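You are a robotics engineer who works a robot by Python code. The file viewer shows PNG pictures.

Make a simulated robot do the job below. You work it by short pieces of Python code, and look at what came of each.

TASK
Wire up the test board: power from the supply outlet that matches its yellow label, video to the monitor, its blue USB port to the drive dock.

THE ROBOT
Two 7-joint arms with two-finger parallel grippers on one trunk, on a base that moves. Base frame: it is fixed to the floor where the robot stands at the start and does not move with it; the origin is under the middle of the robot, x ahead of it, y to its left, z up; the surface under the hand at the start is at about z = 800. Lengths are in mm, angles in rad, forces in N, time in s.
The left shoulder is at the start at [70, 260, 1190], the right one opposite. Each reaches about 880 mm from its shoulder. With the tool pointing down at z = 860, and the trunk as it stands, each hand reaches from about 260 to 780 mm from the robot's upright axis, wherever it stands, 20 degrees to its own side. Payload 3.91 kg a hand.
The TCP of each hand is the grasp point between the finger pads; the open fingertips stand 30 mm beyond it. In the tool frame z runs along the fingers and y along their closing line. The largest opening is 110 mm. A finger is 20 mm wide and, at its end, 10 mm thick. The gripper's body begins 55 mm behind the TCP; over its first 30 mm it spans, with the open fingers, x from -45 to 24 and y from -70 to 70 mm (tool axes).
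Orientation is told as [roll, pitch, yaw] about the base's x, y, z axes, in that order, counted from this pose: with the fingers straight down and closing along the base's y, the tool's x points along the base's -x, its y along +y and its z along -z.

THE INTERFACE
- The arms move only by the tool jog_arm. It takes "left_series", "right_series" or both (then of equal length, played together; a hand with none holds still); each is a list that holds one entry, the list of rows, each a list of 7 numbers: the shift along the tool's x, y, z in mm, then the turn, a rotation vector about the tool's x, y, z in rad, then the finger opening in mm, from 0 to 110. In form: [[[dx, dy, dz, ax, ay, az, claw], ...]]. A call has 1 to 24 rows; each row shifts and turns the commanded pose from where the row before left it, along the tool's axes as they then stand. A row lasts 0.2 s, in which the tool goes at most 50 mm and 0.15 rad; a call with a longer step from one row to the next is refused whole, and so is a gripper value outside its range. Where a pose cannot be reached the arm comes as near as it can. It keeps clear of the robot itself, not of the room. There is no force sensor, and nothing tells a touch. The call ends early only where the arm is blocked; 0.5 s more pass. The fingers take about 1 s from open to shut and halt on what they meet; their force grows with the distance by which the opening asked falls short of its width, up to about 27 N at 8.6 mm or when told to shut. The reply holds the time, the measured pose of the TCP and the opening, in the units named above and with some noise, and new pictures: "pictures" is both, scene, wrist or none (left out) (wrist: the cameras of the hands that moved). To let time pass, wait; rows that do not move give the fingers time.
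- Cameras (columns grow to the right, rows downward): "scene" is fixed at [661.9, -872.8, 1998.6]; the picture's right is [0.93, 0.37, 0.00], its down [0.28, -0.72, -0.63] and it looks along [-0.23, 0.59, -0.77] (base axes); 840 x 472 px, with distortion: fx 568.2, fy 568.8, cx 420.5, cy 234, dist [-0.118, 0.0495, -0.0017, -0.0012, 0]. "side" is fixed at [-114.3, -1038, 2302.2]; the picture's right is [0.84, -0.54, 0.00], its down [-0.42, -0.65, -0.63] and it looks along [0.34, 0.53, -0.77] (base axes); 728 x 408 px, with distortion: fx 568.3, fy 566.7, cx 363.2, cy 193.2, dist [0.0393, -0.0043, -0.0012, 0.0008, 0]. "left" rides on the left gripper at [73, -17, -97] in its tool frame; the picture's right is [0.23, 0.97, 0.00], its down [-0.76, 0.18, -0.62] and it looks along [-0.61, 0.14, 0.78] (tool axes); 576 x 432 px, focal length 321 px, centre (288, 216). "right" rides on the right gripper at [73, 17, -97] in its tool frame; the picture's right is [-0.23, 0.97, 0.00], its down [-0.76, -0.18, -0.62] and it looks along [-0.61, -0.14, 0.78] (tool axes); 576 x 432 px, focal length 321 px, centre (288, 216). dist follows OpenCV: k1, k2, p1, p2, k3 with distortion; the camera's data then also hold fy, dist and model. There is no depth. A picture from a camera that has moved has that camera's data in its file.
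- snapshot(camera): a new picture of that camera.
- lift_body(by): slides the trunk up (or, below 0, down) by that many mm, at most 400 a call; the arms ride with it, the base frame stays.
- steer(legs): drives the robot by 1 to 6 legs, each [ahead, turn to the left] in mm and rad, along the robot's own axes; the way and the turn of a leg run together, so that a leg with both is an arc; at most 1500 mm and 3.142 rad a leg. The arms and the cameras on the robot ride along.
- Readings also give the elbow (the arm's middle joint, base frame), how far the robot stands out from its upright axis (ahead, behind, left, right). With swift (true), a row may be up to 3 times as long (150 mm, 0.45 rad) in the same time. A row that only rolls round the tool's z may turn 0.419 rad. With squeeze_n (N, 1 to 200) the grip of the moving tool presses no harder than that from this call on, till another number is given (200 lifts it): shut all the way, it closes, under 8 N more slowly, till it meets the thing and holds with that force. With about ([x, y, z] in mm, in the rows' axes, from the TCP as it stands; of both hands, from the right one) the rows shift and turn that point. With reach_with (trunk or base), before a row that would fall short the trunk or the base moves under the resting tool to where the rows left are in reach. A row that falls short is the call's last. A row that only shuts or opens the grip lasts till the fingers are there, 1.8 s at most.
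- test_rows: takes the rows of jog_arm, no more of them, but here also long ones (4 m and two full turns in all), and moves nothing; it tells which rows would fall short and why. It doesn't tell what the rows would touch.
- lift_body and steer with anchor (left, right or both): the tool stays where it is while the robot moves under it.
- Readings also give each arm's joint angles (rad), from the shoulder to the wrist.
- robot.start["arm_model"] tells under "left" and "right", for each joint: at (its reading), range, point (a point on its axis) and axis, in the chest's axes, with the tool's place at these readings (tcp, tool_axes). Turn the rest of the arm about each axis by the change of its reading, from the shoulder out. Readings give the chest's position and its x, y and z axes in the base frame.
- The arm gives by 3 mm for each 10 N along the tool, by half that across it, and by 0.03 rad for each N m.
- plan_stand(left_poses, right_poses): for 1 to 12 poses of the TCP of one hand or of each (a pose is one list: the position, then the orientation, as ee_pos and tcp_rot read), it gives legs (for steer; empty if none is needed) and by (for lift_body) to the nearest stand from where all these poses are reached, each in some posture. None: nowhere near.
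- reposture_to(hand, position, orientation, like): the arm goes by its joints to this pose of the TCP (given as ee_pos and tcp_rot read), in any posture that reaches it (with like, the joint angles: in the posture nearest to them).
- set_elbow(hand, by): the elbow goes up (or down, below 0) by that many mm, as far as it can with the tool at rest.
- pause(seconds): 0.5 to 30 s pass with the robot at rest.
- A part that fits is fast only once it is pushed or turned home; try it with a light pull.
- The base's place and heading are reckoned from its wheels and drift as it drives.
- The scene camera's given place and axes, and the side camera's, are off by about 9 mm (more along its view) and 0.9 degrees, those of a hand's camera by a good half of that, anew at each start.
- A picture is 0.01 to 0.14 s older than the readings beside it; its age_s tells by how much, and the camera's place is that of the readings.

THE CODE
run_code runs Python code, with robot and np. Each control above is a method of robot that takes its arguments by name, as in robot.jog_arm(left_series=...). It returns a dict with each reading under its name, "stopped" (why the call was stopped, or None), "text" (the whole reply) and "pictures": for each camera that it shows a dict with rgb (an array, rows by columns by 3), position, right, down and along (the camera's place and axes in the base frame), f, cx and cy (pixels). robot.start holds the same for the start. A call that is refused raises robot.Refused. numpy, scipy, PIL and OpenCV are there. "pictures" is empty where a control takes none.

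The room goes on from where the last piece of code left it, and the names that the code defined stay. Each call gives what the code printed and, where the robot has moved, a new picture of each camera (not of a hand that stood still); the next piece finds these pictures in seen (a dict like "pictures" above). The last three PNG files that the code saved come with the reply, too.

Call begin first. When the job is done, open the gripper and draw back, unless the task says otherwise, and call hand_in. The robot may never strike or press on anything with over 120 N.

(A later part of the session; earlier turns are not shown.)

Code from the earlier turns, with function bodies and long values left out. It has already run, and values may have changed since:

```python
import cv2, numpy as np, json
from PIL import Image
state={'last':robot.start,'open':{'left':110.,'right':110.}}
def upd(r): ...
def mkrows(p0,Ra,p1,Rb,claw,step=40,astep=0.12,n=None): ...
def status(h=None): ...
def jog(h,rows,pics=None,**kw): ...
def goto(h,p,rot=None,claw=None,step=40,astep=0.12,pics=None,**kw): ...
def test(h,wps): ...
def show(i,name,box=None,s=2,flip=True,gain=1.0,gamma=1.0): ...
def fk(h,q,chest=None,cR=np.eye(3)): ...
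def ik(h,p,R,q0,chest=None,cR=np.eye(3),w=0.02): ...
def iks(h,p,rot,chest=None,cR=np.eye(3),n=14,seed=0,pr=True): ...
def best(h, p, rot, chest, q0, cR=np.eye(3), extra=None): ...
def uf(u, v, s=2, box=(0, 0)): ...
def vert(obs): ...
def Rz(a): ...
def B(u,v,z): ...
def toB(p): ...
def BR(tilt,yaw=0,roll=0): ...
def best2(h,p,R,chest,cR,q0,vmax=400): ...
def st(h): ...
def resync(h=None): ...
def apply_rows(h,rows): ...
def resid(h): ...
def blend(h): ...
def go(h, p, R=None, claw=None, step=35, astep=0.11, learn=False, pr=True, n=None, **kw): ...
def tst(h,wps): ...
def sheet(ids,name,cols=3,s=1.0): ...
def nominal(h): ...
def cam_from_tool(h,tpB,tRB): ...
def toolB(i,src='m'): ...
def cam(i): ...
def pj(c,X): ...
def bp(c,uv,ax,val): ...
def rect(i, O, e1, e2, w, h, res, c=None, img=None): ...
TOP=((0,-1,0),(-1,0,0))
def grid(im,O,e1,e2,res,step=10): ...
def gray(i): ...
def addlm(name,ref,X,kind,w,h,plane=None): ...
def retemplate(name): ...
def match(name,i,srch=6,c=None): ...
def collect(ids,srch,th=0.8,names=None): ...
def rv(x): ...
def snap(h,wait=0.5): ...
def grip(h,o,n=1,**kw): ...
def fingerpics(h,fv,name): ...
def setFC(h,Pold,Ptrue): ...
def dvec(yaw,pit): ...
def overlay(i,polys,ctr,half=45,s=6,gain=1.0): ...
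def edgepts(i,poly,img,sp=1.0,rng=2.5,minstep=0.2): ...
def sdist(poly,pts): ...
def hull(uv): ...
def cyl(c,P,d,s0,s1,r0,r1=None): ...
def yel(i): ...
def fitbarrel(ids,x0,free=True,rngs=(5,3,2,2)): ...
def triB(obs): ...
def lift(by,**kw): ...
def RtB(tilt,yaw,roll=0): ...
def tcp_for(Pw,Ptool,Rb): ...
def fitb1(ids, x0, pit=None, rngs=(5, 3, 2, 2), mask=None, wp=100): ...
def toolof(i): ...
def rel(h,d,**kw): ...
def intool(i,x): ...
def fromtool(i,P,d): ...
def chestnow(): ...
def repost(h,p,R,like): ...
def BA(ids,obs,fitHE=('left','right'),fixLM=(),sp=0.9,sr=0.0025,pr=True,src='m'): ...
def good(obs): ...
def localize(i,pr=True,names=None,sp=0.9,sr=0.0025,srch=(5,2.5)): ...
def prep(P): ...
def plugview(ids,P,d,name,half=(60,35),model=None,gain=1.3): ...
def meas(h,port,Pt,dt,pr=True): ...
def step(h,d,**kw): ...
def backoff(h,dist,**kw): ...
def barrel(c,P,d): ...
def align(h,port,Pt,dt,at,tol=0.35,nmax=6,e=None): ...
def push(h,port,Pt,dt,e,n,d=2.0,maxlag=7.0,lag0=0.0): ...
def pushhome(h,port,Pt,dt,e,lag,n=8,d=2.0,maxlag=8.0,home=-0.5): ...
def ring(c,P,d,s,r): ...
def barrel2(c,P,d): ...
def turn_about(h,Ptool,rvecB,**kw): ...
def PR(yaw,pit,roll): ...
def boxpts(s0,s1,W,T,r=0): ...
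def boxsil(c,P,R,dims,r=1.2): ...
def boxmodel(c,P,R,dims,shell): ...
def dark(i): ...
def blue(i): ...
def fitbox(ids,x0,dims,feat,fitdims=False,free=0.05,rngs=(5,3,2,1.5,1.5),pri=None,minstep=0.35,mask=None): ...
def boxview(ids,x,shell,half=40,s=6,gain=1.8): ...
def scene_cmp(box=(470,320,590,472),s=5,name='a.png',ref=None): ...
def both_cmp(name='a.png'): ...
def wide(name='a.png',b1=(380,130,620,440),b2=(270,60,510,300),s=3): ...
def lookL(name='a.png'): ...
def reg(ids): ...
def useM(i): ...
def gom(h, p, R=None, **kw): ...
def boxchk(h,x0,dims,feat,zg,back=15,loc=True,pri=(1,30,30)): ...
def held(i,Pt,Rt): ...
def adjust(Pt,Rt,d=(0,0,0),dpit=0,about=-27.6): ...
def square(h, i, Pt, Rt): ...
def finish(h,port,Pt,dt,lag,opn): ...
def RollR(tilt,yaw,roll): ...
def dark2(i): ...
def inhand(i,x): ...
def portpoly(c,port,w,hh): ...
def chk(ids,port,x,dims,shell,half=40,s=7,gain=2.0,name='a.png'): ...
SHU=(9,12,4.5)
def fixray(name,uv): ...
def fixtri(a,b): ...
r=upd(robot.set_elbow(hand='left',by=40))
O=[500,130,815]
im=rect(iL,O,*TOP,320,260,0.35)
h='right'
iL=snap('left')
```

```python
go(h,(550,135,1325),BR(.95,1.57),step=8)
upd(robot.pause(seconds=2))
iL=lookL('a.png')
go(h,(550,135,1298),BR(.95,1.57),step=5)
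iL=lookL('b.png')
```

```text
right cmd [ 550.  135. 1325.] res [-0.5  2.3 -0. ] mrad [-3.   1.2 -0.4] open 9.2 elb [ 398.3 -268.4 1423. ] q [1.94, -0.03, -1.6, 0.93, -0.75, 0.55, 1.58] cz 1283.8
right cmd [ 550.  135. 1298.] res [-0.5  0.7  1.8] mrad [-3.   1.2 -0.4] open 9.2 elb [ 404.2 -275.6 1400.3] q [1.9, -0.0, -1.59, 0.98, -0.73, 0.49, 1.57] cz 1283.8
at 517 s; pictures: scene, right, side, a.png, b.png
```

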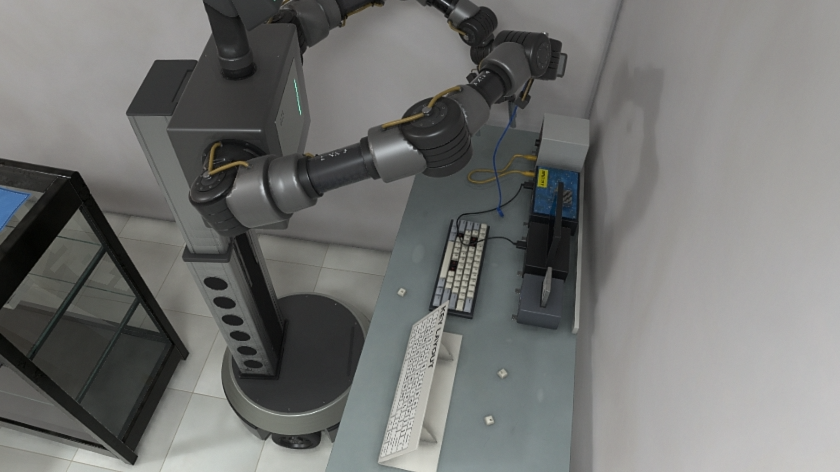

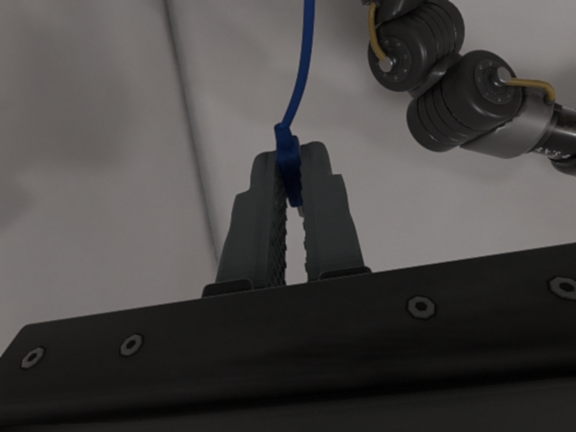

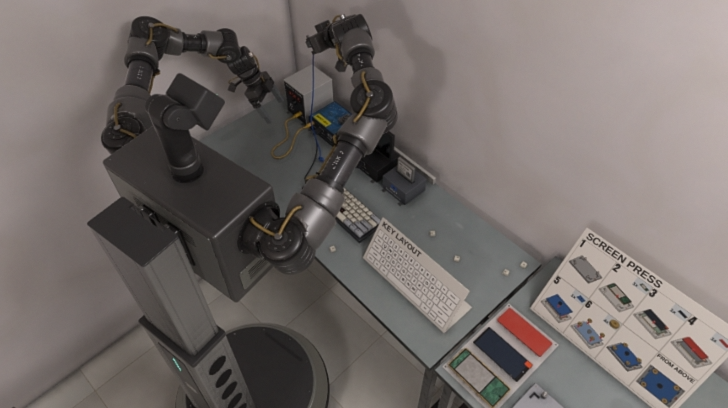

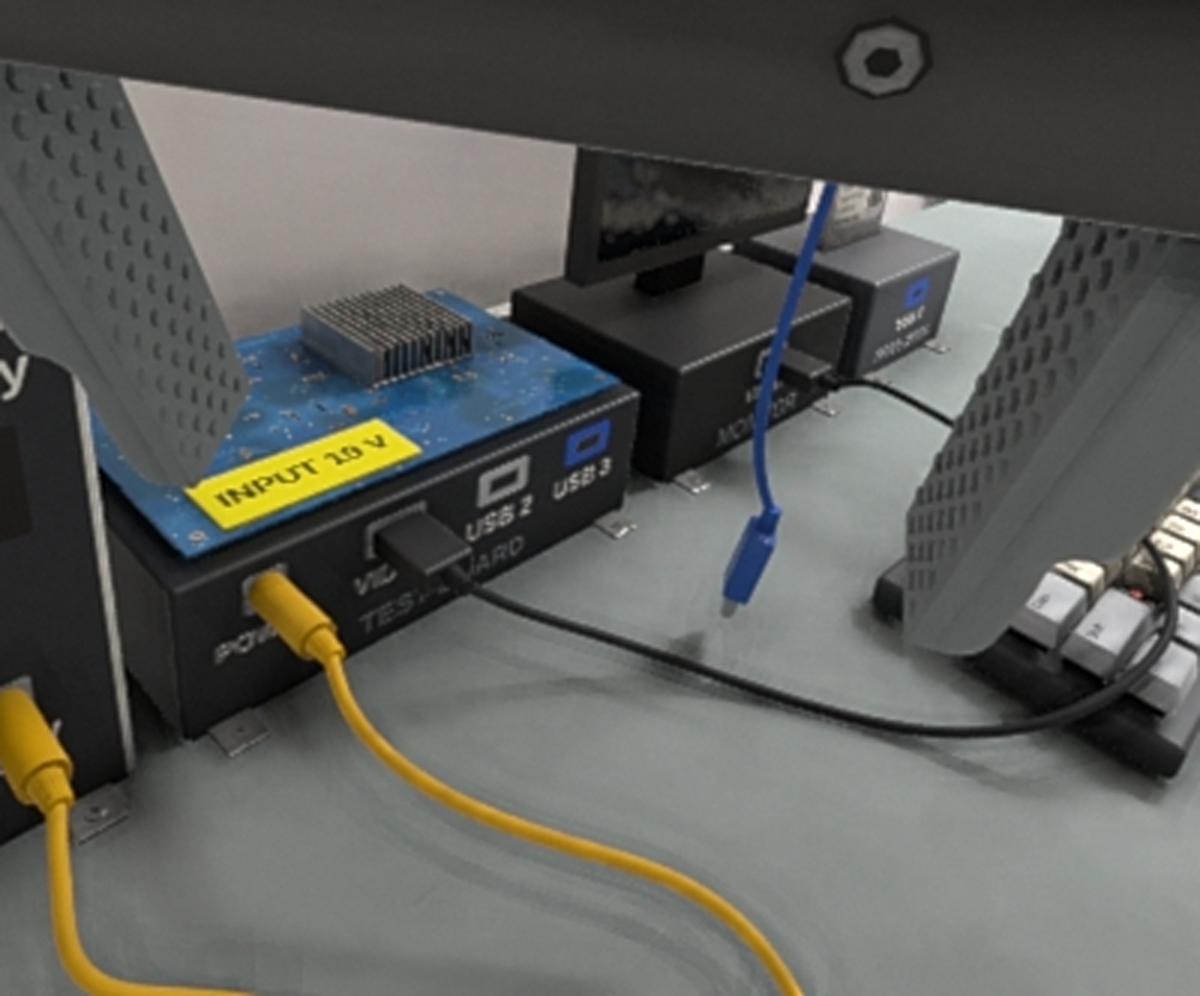

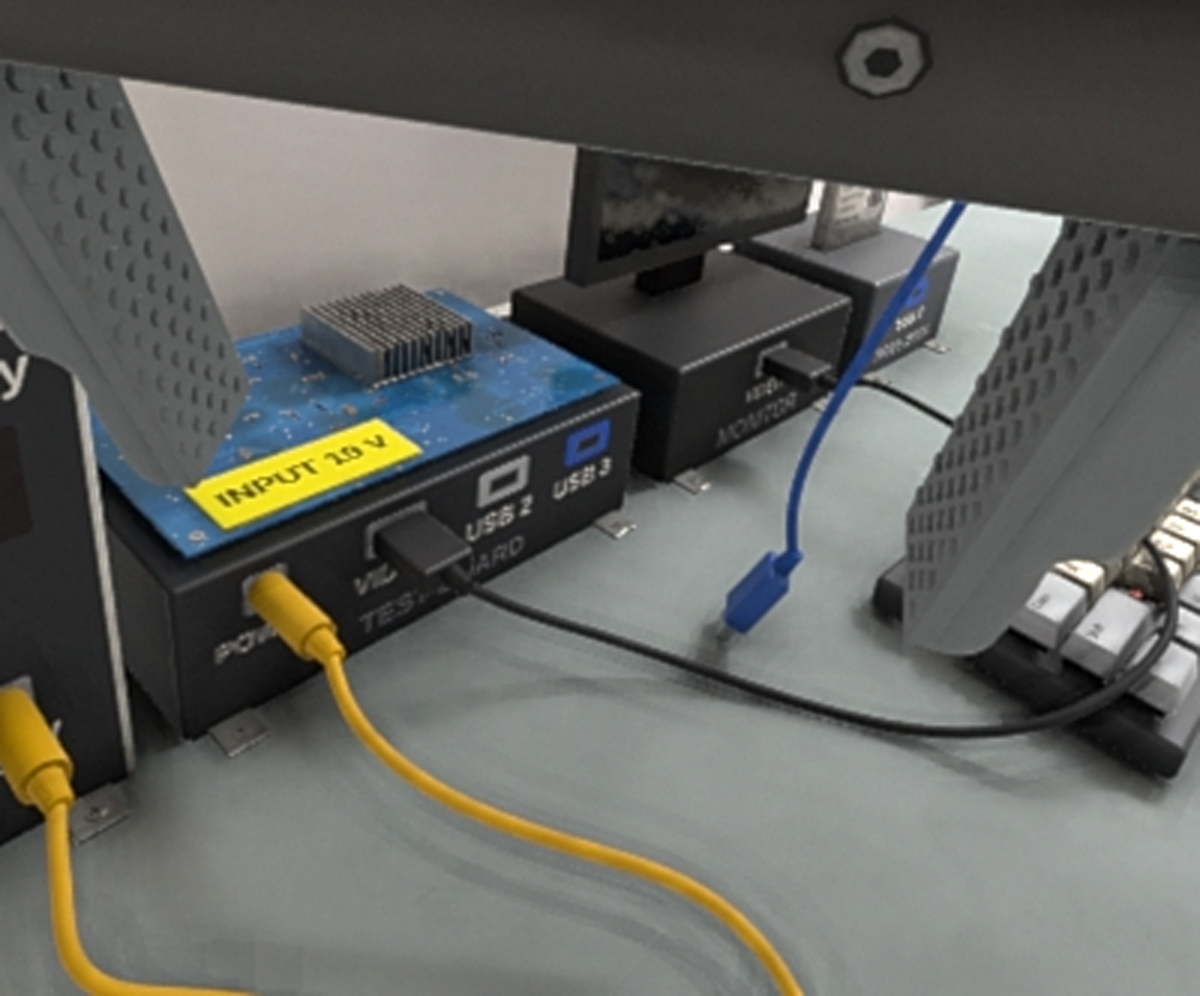

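```python
go(h,(500,140,1255),BR(.95,1.57),step=6)
iL=lookL('a.png')
go(h,(450,140,1200),BR(.95,1.57),step=6)
iL=lookL('b.png')
```

```text
right cmd [ 500.  140. 1255.] res [ 0.  1. -0.] mrad [-3.   1.2 -0.4] open 9.2 elb [ 417.6 -301.7 1372.3] q [1.81, 0.06, -1.53, 1.28, -0.72, 0.25, 1.66] cz 1283.8
right cmd [ 450.  140. 1200.] res [-1.5  0.5  2.3] mrad [-3.   1.2 -0.4] open 9.2 elb [ 428.2 -309.  1342.1] q [1.72, 0.1, -1.54, 1.52, -0.67, 0.04, 1.72] cz 1284.2
at 524 s; pictures: scene, right, side, a.png, b.png
```

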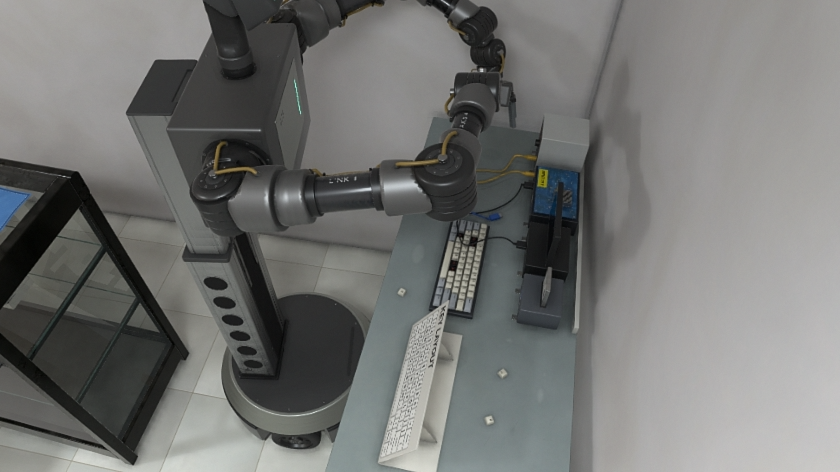

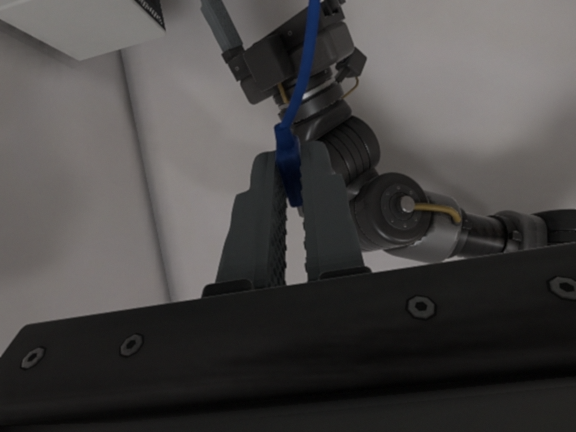

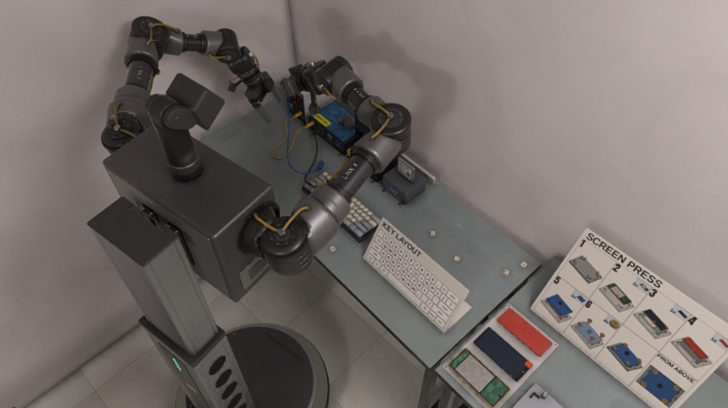

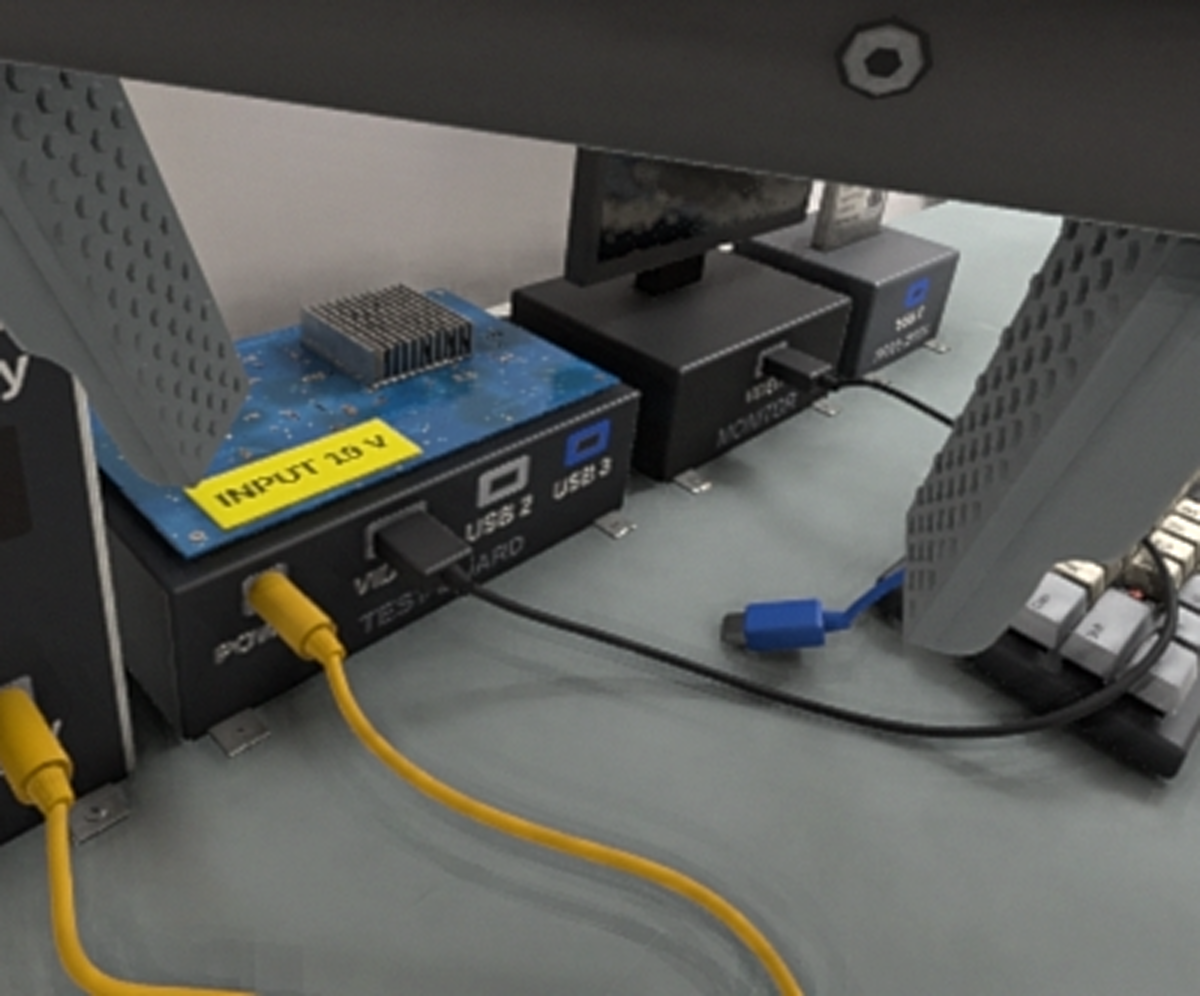

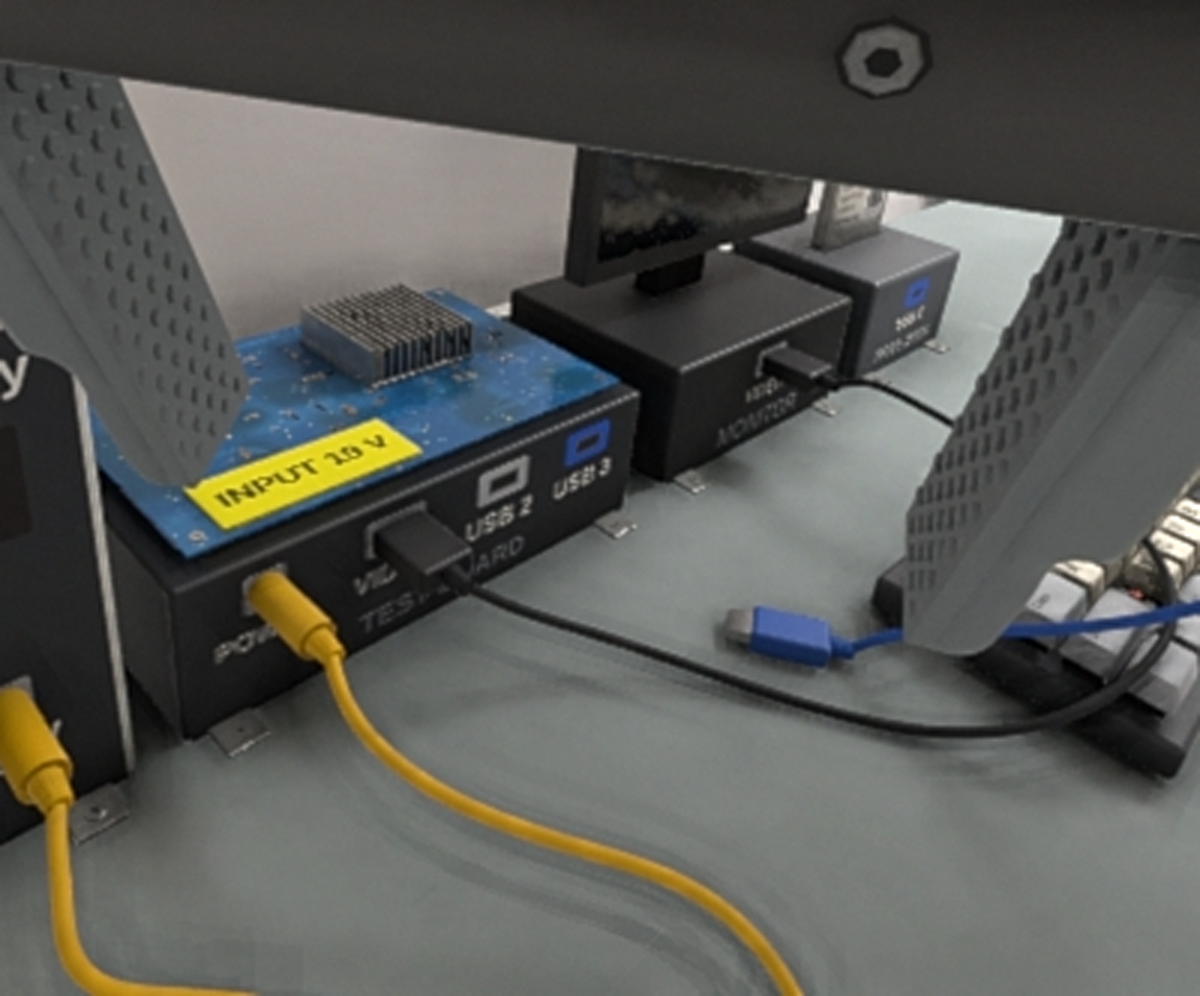

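```python
tst(h,[((410,50,1120),BR(.8,1.2)),((420,-80,1020),BR(.55,.8))])
go(h,(410,50,1120),BR(.8,1.2),step=8,astep=.04)
iL=lookL('a.png')
go(h,(420,-80,1020),BR(.55,.8),step=8,astep=.04)
iL=lookL('b.png')
wide('c.png',b1=(390,140,580,340),b2=(260,90,420,270),s=4)
```

```text
test: every row is in reach
right cmd [ 410.   50. 1120.] res [0.1 0.3 2. ] mrad [ 1.6 -1.4  2.3] open 9.2 elb [ 432.4 -345.8 1331.5] q [1.7, 0.19, -1.63, 1.97, -0.89, -0.44, 2.24] cz 1284.5
right cmd [ 420.  -80. 1020.] res [-0.3  0.8  1. ] mrad [-1.4 -5.8  0.9] open 9.2 elb [ 436.8 -374.9 1312.9] q [1.68, 0.27, -1.81, 2.14, -1.15, -0.55, 2.77] cz 1280.9
at 534 s; pictures: scene, right, side, a.png, b.png, c.png
```

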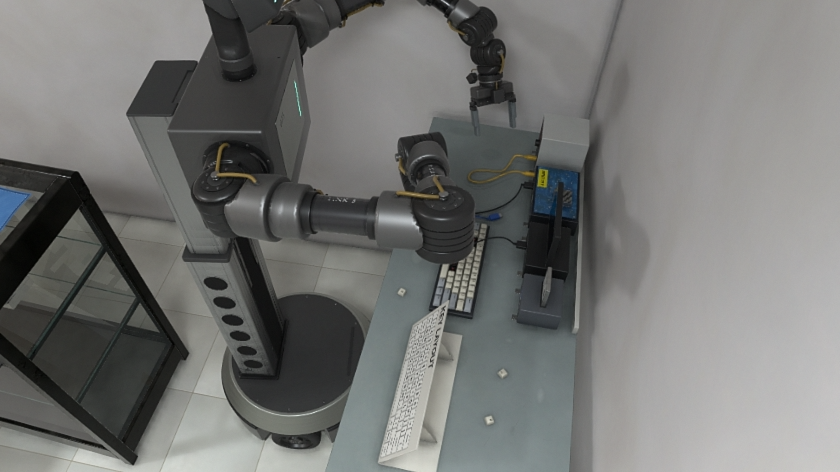

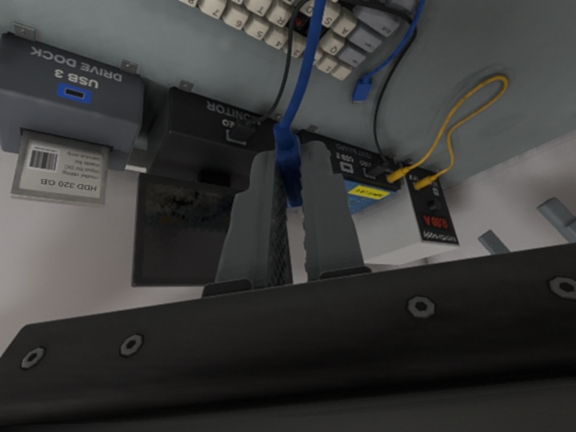

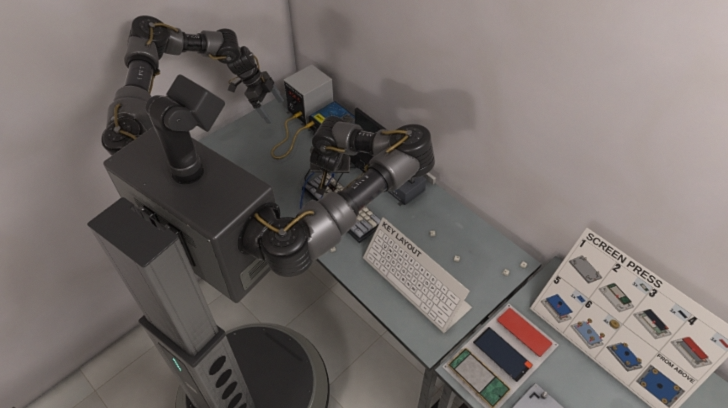

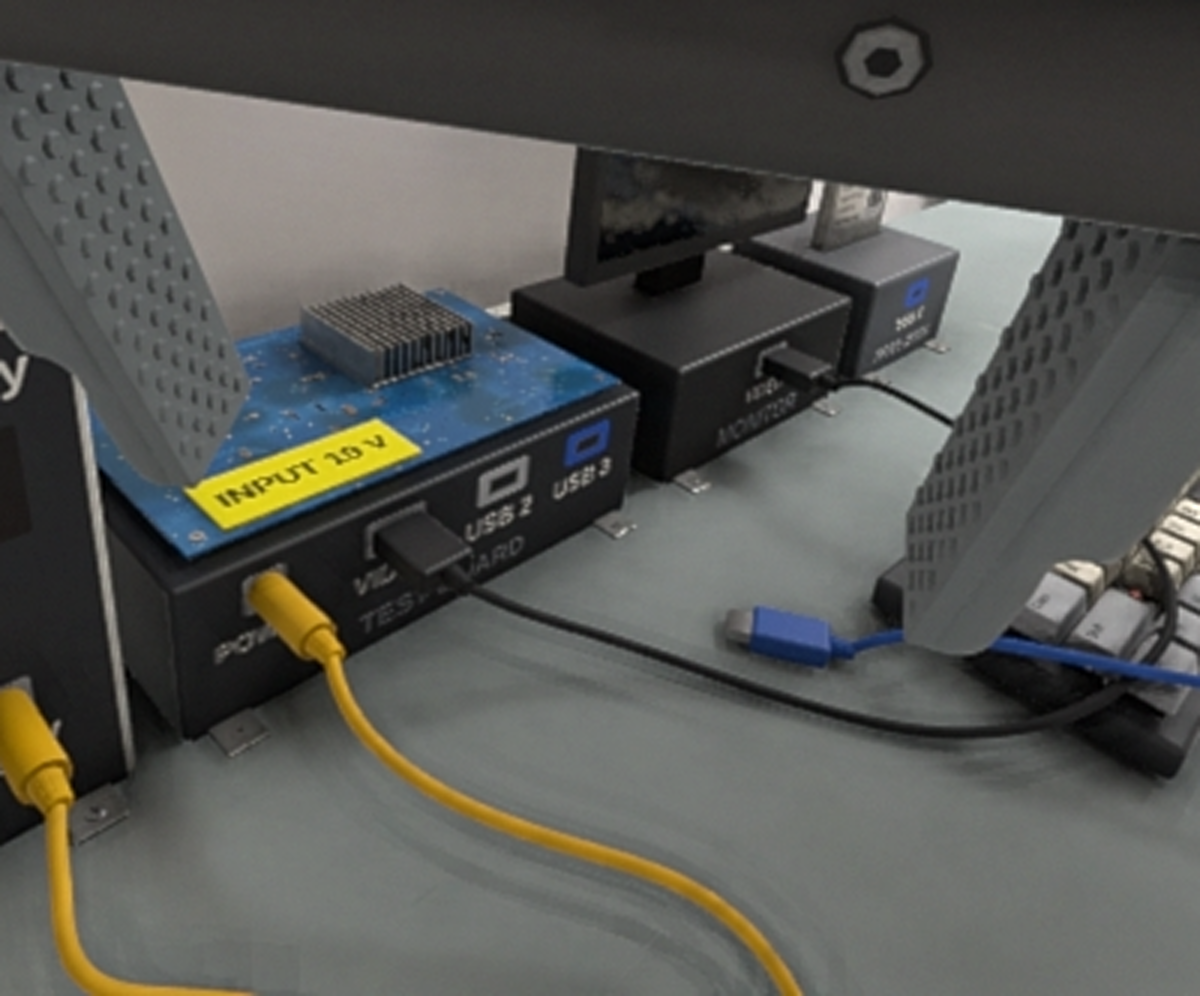

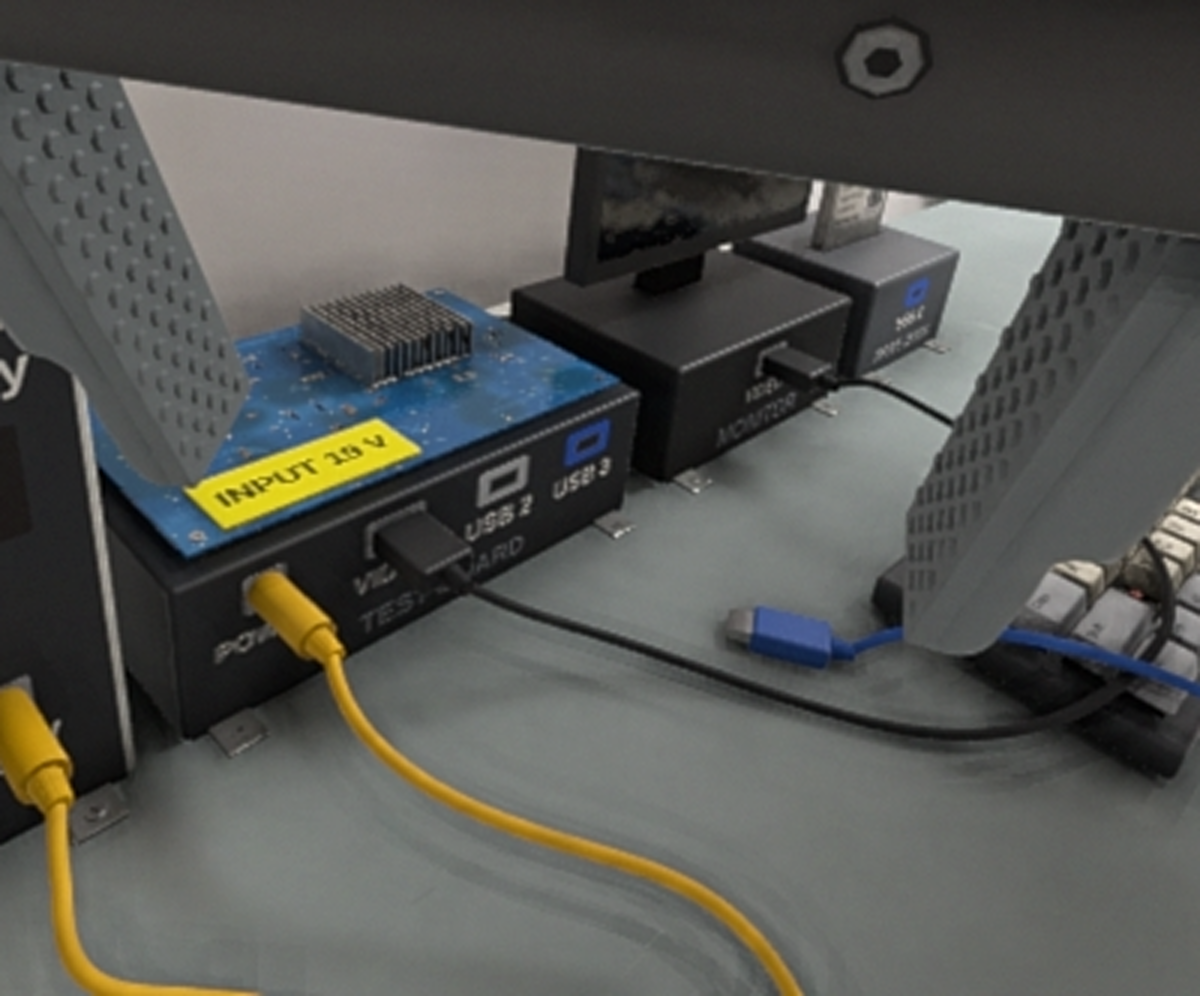

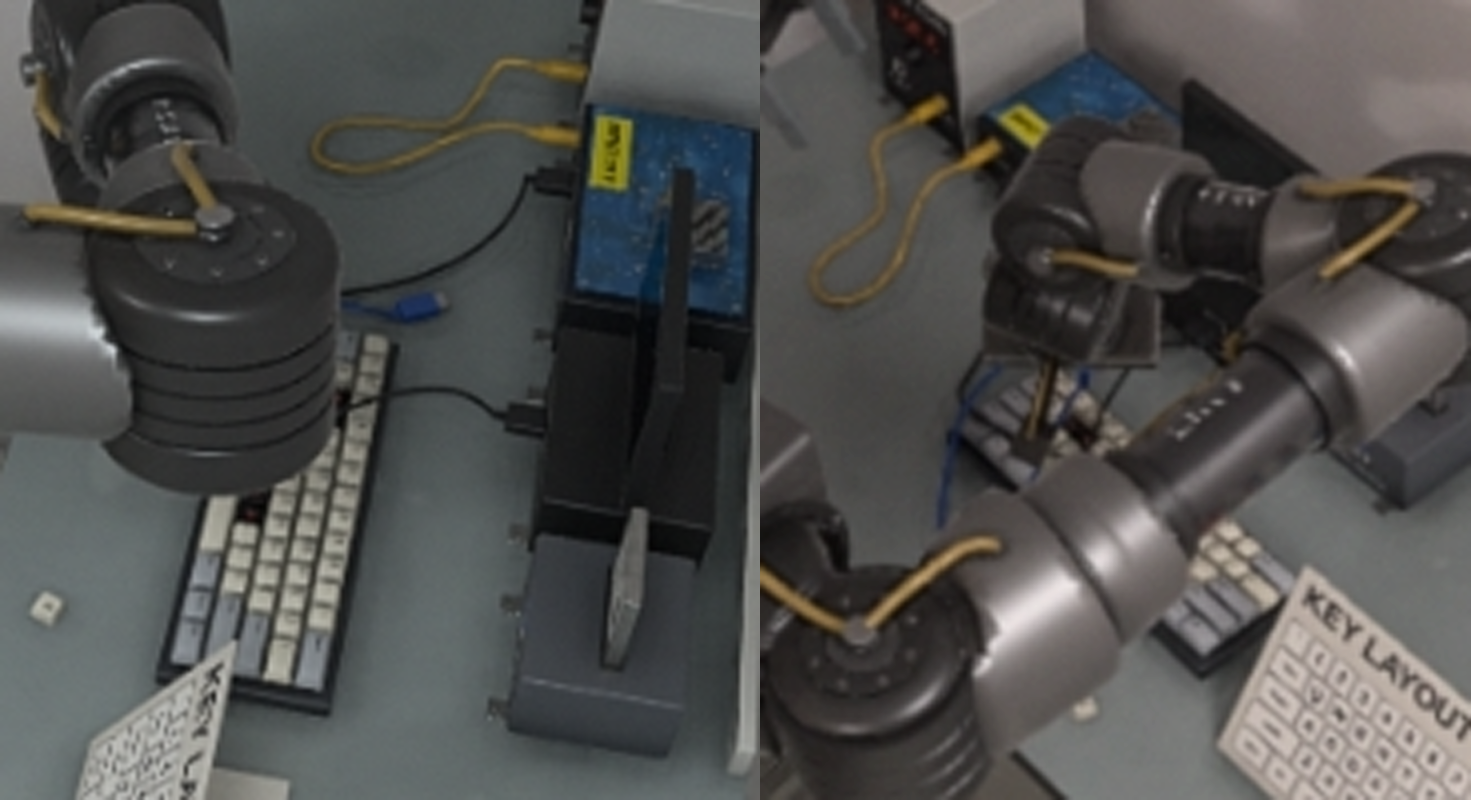

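```python
h='left'
i0=iL
pp=[bp(cam(i0),(575-(100+x/3),431-(100+y/3)),2,804.6) for x,y in((752,628),(828,648))];print(pp)
tst(h,[((490,200,940),BR(.3,-.4)),((500,150,890),BR(.2,.1)),((520,125,830),BR(.2,.25))])
gom(h,(490,200,940),BR(.3,-.4),claw=70);i1=snap(h);localize(i1,srch=(6,2.5))
gom(h,(495,150,890),BR(.2,.1));i2=snap(h);localize(i2,srch=(6,2.5))
gom(h,(500,120,880),BR(.2,.1));i3=snap(h);localize(i3,srch=(6,2.5))
ims=[]
for i in (i1,i2,i3):
    O=[520,120,805];im=rect(i,O,*TOP,110,110,0.22);ims.append(grid(np.clip(im*1.4,0,255).astype(np.uint8),O,*TOP,0.22))
Image.fromarray(np.hstack(ims)).save('a.png');sheet([i1,i2,i3],'b.png')
```

```text
[array([525.7, 126.9, 804.6]), array([501.8, 113.4, 804.6])]
test: every row is in reach
left cmd [492.6 196.1 940. ] res [ 1.2 -1.4  2. ] mrad [-5.6 -0.9  2.3] open 69.9 elb [ 259.6  361.8 1296.3] q [1.64, 0.53, -2.05, 1.57, -0.85, -0.07, 2.01] cz 1287.5
 loc 212 left ['pu2', 'pu3', 'tU2', 'tU3', 'tBO', 'c3'] maxerr 0.18 d [ 0.5 -1.8 -0.4] [-0.7 -0.5 -1.7]
left cmd [497.3 146.1 890. ] res [-0.3 -1.1  0.6] mrad [2.6 3.3 5.3] open 69.9 elb [ 298.4  291.5 1251.8] q [1.52, 0.32, -1.99, 1.41, -1.03, -0.15, 2.57] cz 1284.2
 loc 213 left ['pu2', 'pu3', 'tU2', 'tU3', 'tBO', 'tM1'] maxerr 0.02 d [ 0.5 -1.6  0.4] [-1.4 -0.7 -1.2]
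left cmd [502.1 116.1 880. ] res [-1.9 -0.7 -1. ] mrad [0.7 3.1 2.9] open 69.9 elb [ 306.5  266.8 1247.9] q [1.5, 0.24, -2.0, 1.36, -1.02, -0.15, 2.61] cz 1283.9
 loc 214 left ['tU2', 'tU3', 'tBO'] maxerr 0.04 d [ 1.  -1.8  0. ] [-0.9 -0.5 -2. ]
at 539 s; pictures: scene, left, side, a.png, b.png
```

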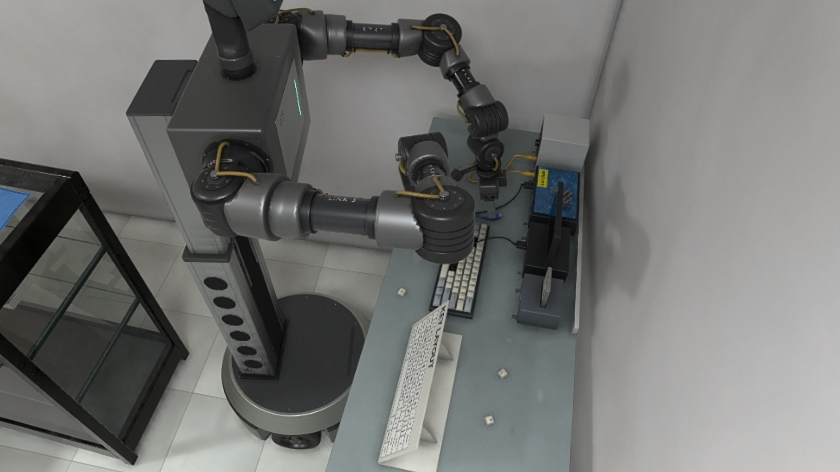

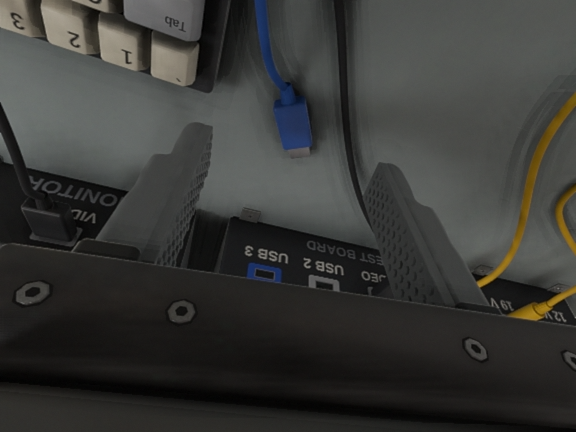

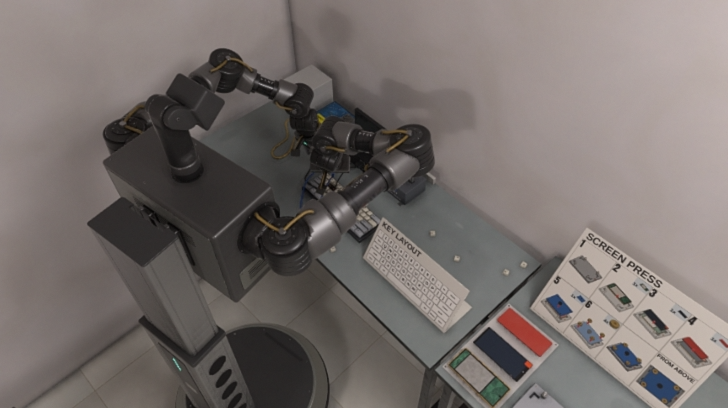

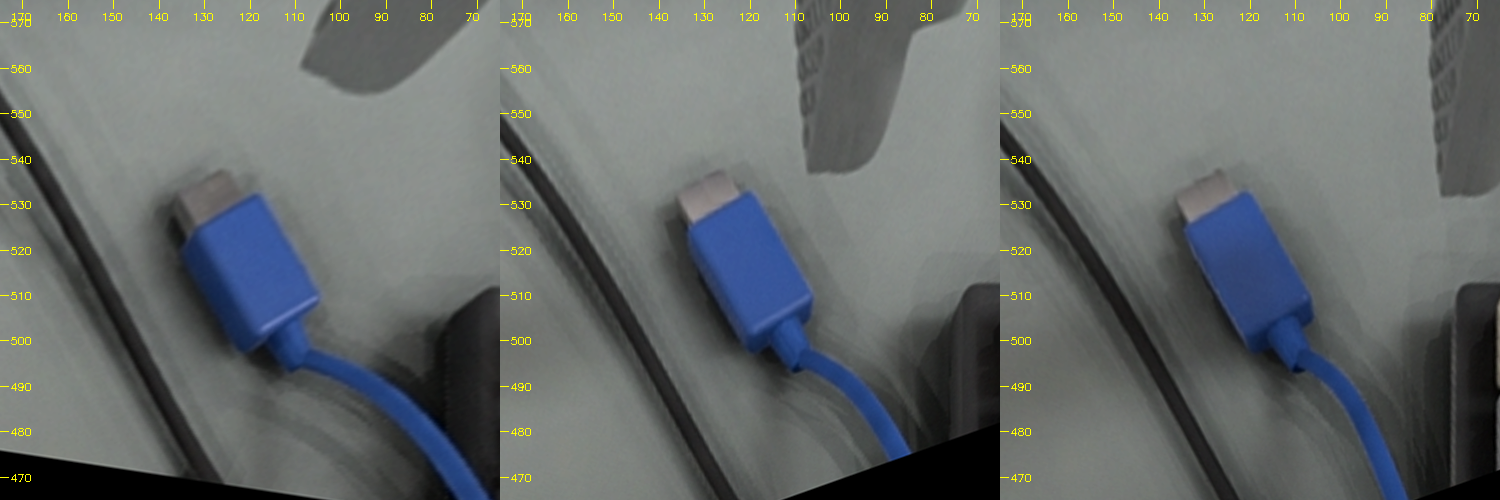

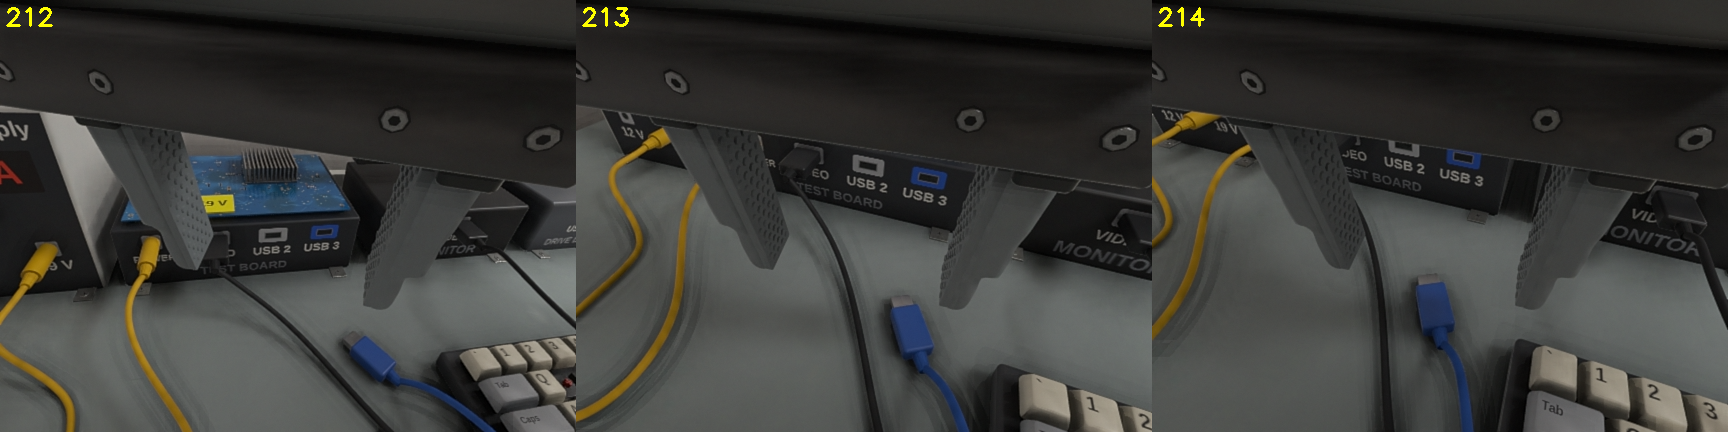

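```python
reg([i1,i2,i3])
xb,eb,nb=fitbox([i0,i1,i2,i3],[527,126,804.6,.49,0,0],(27,16.5,9),blue,fitdims=True,free=0.15)
print(np.round(xb[:9],3).tolist(),eb,nb,xb[9:])
Image.fromarray(boxview([i0,i1,i2,i3],xb,SHU,half=40,s=5,gain=1.3)).save('a.png')
# the black lead beside it
for X in [(520,160,815)]:
    pass
qL=np.array(state['last']['left_joint angles'])
for yw in (.3,.4,.5):
    for tl in (.15,.3):
        print(yw,tl,best2('left',B(508,117,830),BR(tl,yw),*chestnow(),qL))
tst(h,[((508,117,860),BR(.2,.49)),((508,117,830),BR(.2,.49))])
```

```text
WOFF yaw 0.0041 shift at hand [-1.7  2.1  0. ] [4.  4.5 3.7]
[526.32, 126.467, 804.872, 0.525, -0.013, 0.003, 27.157, 16.402, 9.353] 0.021069677227785633 [40, 71, 83, 111] [-0.1 -0.  -0.  -0.   0.3 -0.   0.1 -0.   0.   0.  -0.   0. ]
0.3 0.15 (array([ 1.3,  0.2, -1.9,  1.1, -1.1, -0.2,  2.6]), np.float64(0.001230647720693142), np.float64(0.3829405233052201), 5, array([ 306.3,  241.8, 1189.6]))
0.3 0.3 (array([ 1.3,  0.2, -1.7,  1.2, -1.1, -0.5,  2.6]), np.float64(0.0014341855608067814), np.float64(0.3804407629980002), 5, array([ 291.3,  264.5, 1166.8]))
0.4 0.15 (array([ 1.3,  0.2, -1.8,  1.1, -1.1, -0.2,  2.7]), np.float64(0.002304255653056674), np.float64(0.3230239775851216), 5, array([ 303.8,  240.3, 1179.2]))
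0.4 0.3 (array([ 1.2,  0.2, -1.6,  1.2, -1.2, -0.5,  2.7]), np.float64(0.0029274029915312394), np.float64(0.30535468717645275), 5, array([ 288.4,  259.2, 1153.3]))
0.5 0.15 (array([ 1.3,  0.2, -1.7,  1. , -1.2, -0.3,  2.7]), np.float64(0.0033855954744890712), np.float64(0.26138025679213817), 5, array([ 301. ,  237.9, 1167.8]))
0.5 0.3 (array([ 1.2,  0.2, -1.5,  1.2, -1.2, -0.6,  2.7]), np.float64(0.004414843695496171), np.float64(0.2277417316384711), 5, array([ 284.4,  252.2, 1137.7]))
test: every row is in reach
at 539 s; pictures: scene, side, a.png
```

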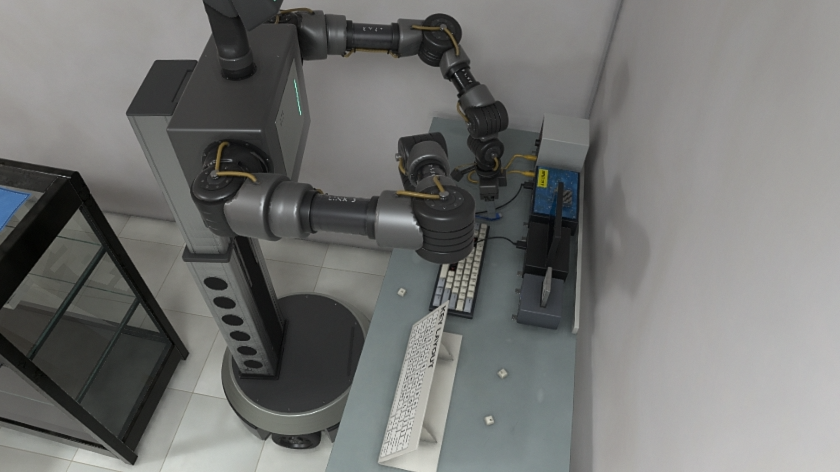

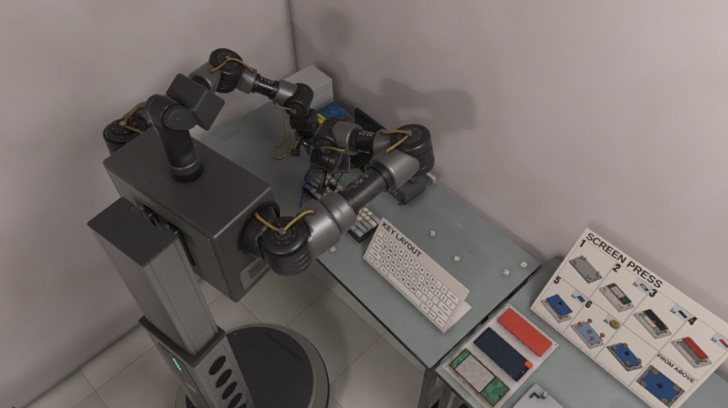

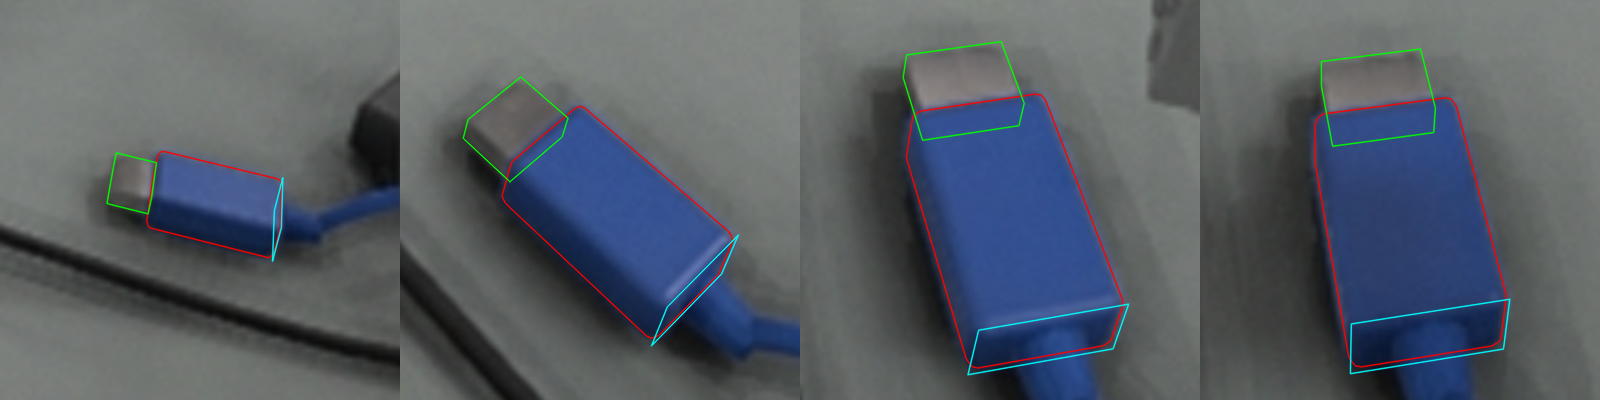

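```python
DU=(27.2,16.4,9.3);SHU=(8.7,12,4.5)
tl=0.18;zg=27.6
xb[2]=804.6;xb[4:6]=0
ax=PR(*xb[3:6])[:,0];G=xb[:3]-15*ax;Rg=BR(tl,xb[3])
P=tcp_for(G,[0,0,zg],Rg);print(P)
gom(h,P+[0,0,35],Rg,claw=28,step=12,astep=.06)
i,x,d,d0=boxchk(h,xb,DU,blue,zg,back=15)
show(i,'a.png',box=(100,120,450,400),s=3,gain=1.3)
```

```text
[509.1 116.5 831.8]
left cmd [510.6 114.3 866.8] res [ 0.9 -1.2  0.5] mrad [-1.5  2.6  4.5] open 28.4 elb [ 314.6  241.1 1215.3] q [1.42, 0.17, -1.89, 1.18, -1.16, -0.19, 2.93] cz 1284.4
no landmarks
[526.099, 125.954, 805.838, 0.532, -0.002, 0.001] [132] need [ -1.02   0.63 -34.26] by map [ -0.85   1.23 -35.54] corner z 836.0
at 542 s; pictures: scene, left, side, a.png
```

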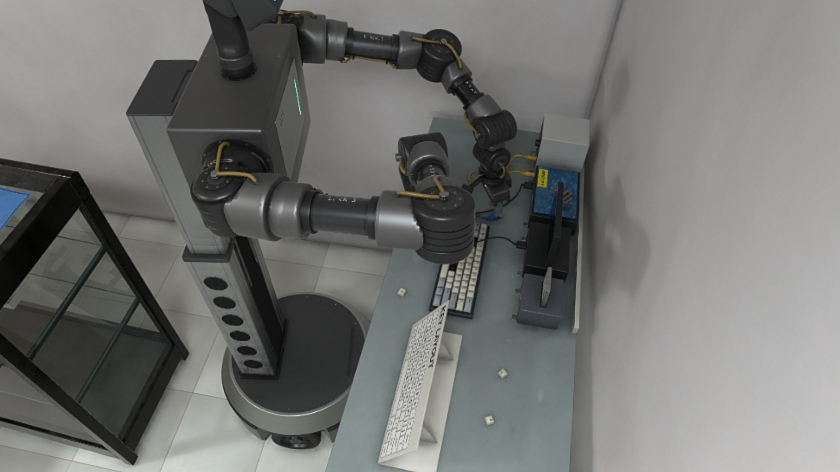

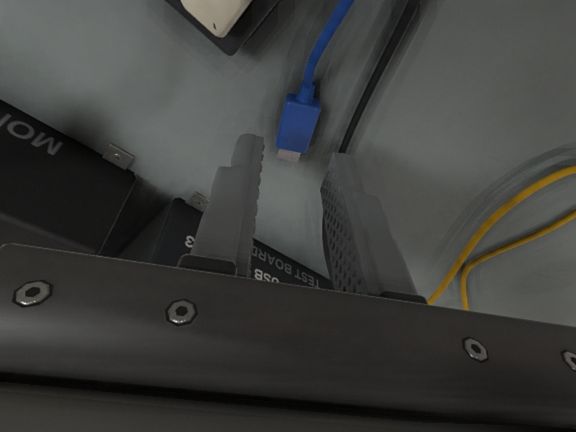

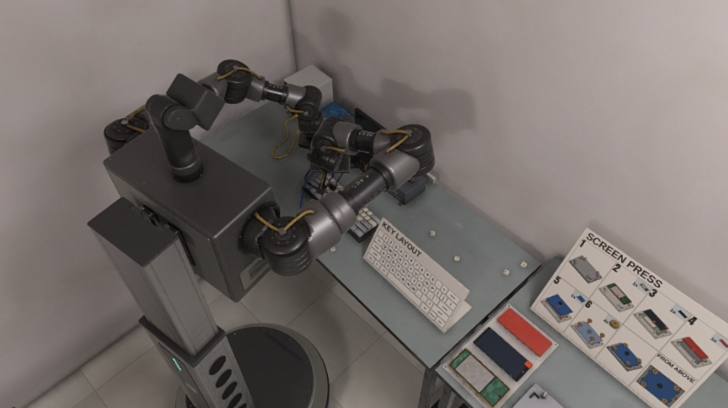

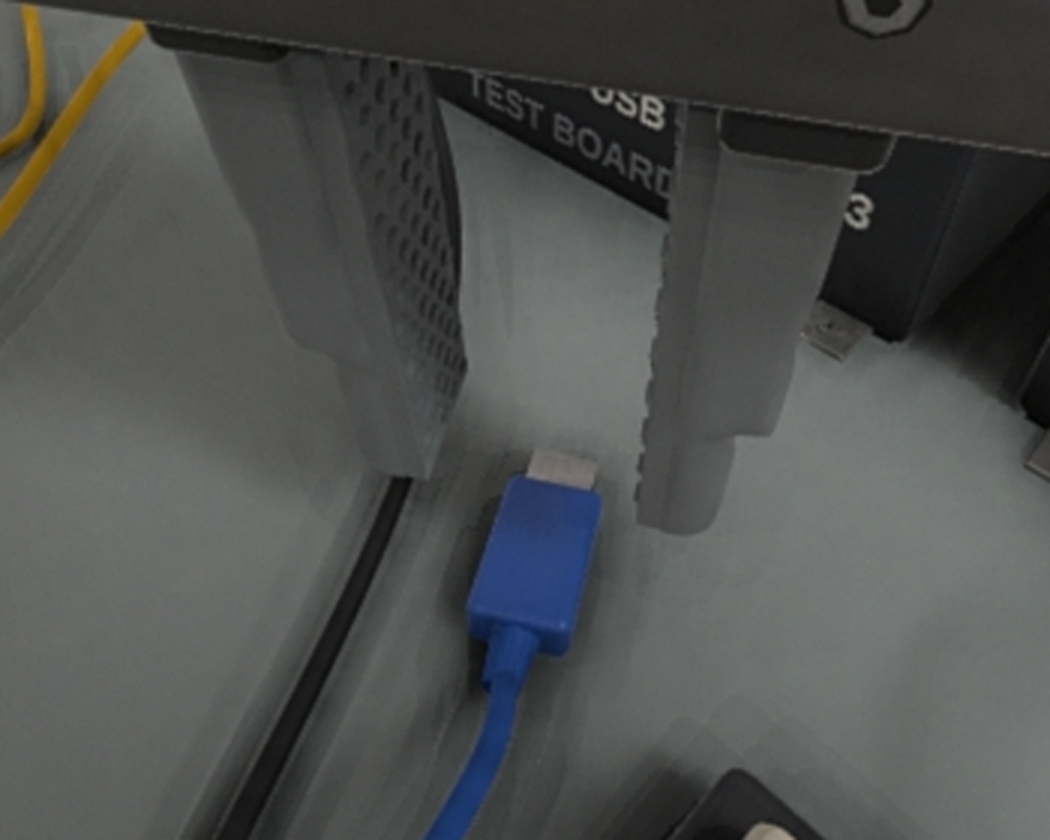

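```python
rel(h,[-0.9,0.9,-26],step=8,claw=25)
i,x,d,d0=boxchk(h,xb,DU,blue,zg,back=15,loc=False)
show(i,'a.png',box=(100,120,450,400),s=3,gain=1.3)
tp,tR=toolof(i);cz=(tp+tR@[10,0,30])[2]
rel(h,[d[0],d[1],801.0-cz],step=4)
i,x,d,d0=boxchk(h,xb,DU,blue,zg,back=15,loc=False)
show(i,'b.png',box=(100,120,450,400),s=3,gain=1.3)
```

```text
left cmd [509.7 115.2 840.8] res [ 0.3 -1.1  2.5] mrad [0.7 2.7 3.9] open 24.9 elb [ 308.7  237.8 1191.2] q [1.34, 0.17, -1.83, 1.11, -1.16, -0.25, 2.84] cz 1285.9
[525.925, 125.515, 806.339, 0.528, -0.009, -0.003] [66] need [ 0.15 -0.71 -9.36] by map [  0.52   0.28 -11.24] corner z 811.7
left cmd [509.8 114.5 830.1] res [-0.8  0.4  0.9] mrad [2.2 0.1 2.9] open 24.8 elb [ 307.   233.8 1184.1] q [1.32, 0.16, -1.83, 1.09, -1.14, -0.26, 2.83] cz 1285.6
[525.704, 127.045, 805.135, 0.53, -0.004, -0.001] [53] need [ 0.91 -0.07  1.35] by map [ 1.49 -0.58  0.75] corner z 799.7
at 545 s; pictures: scene, left, side, a.png, b.png
```

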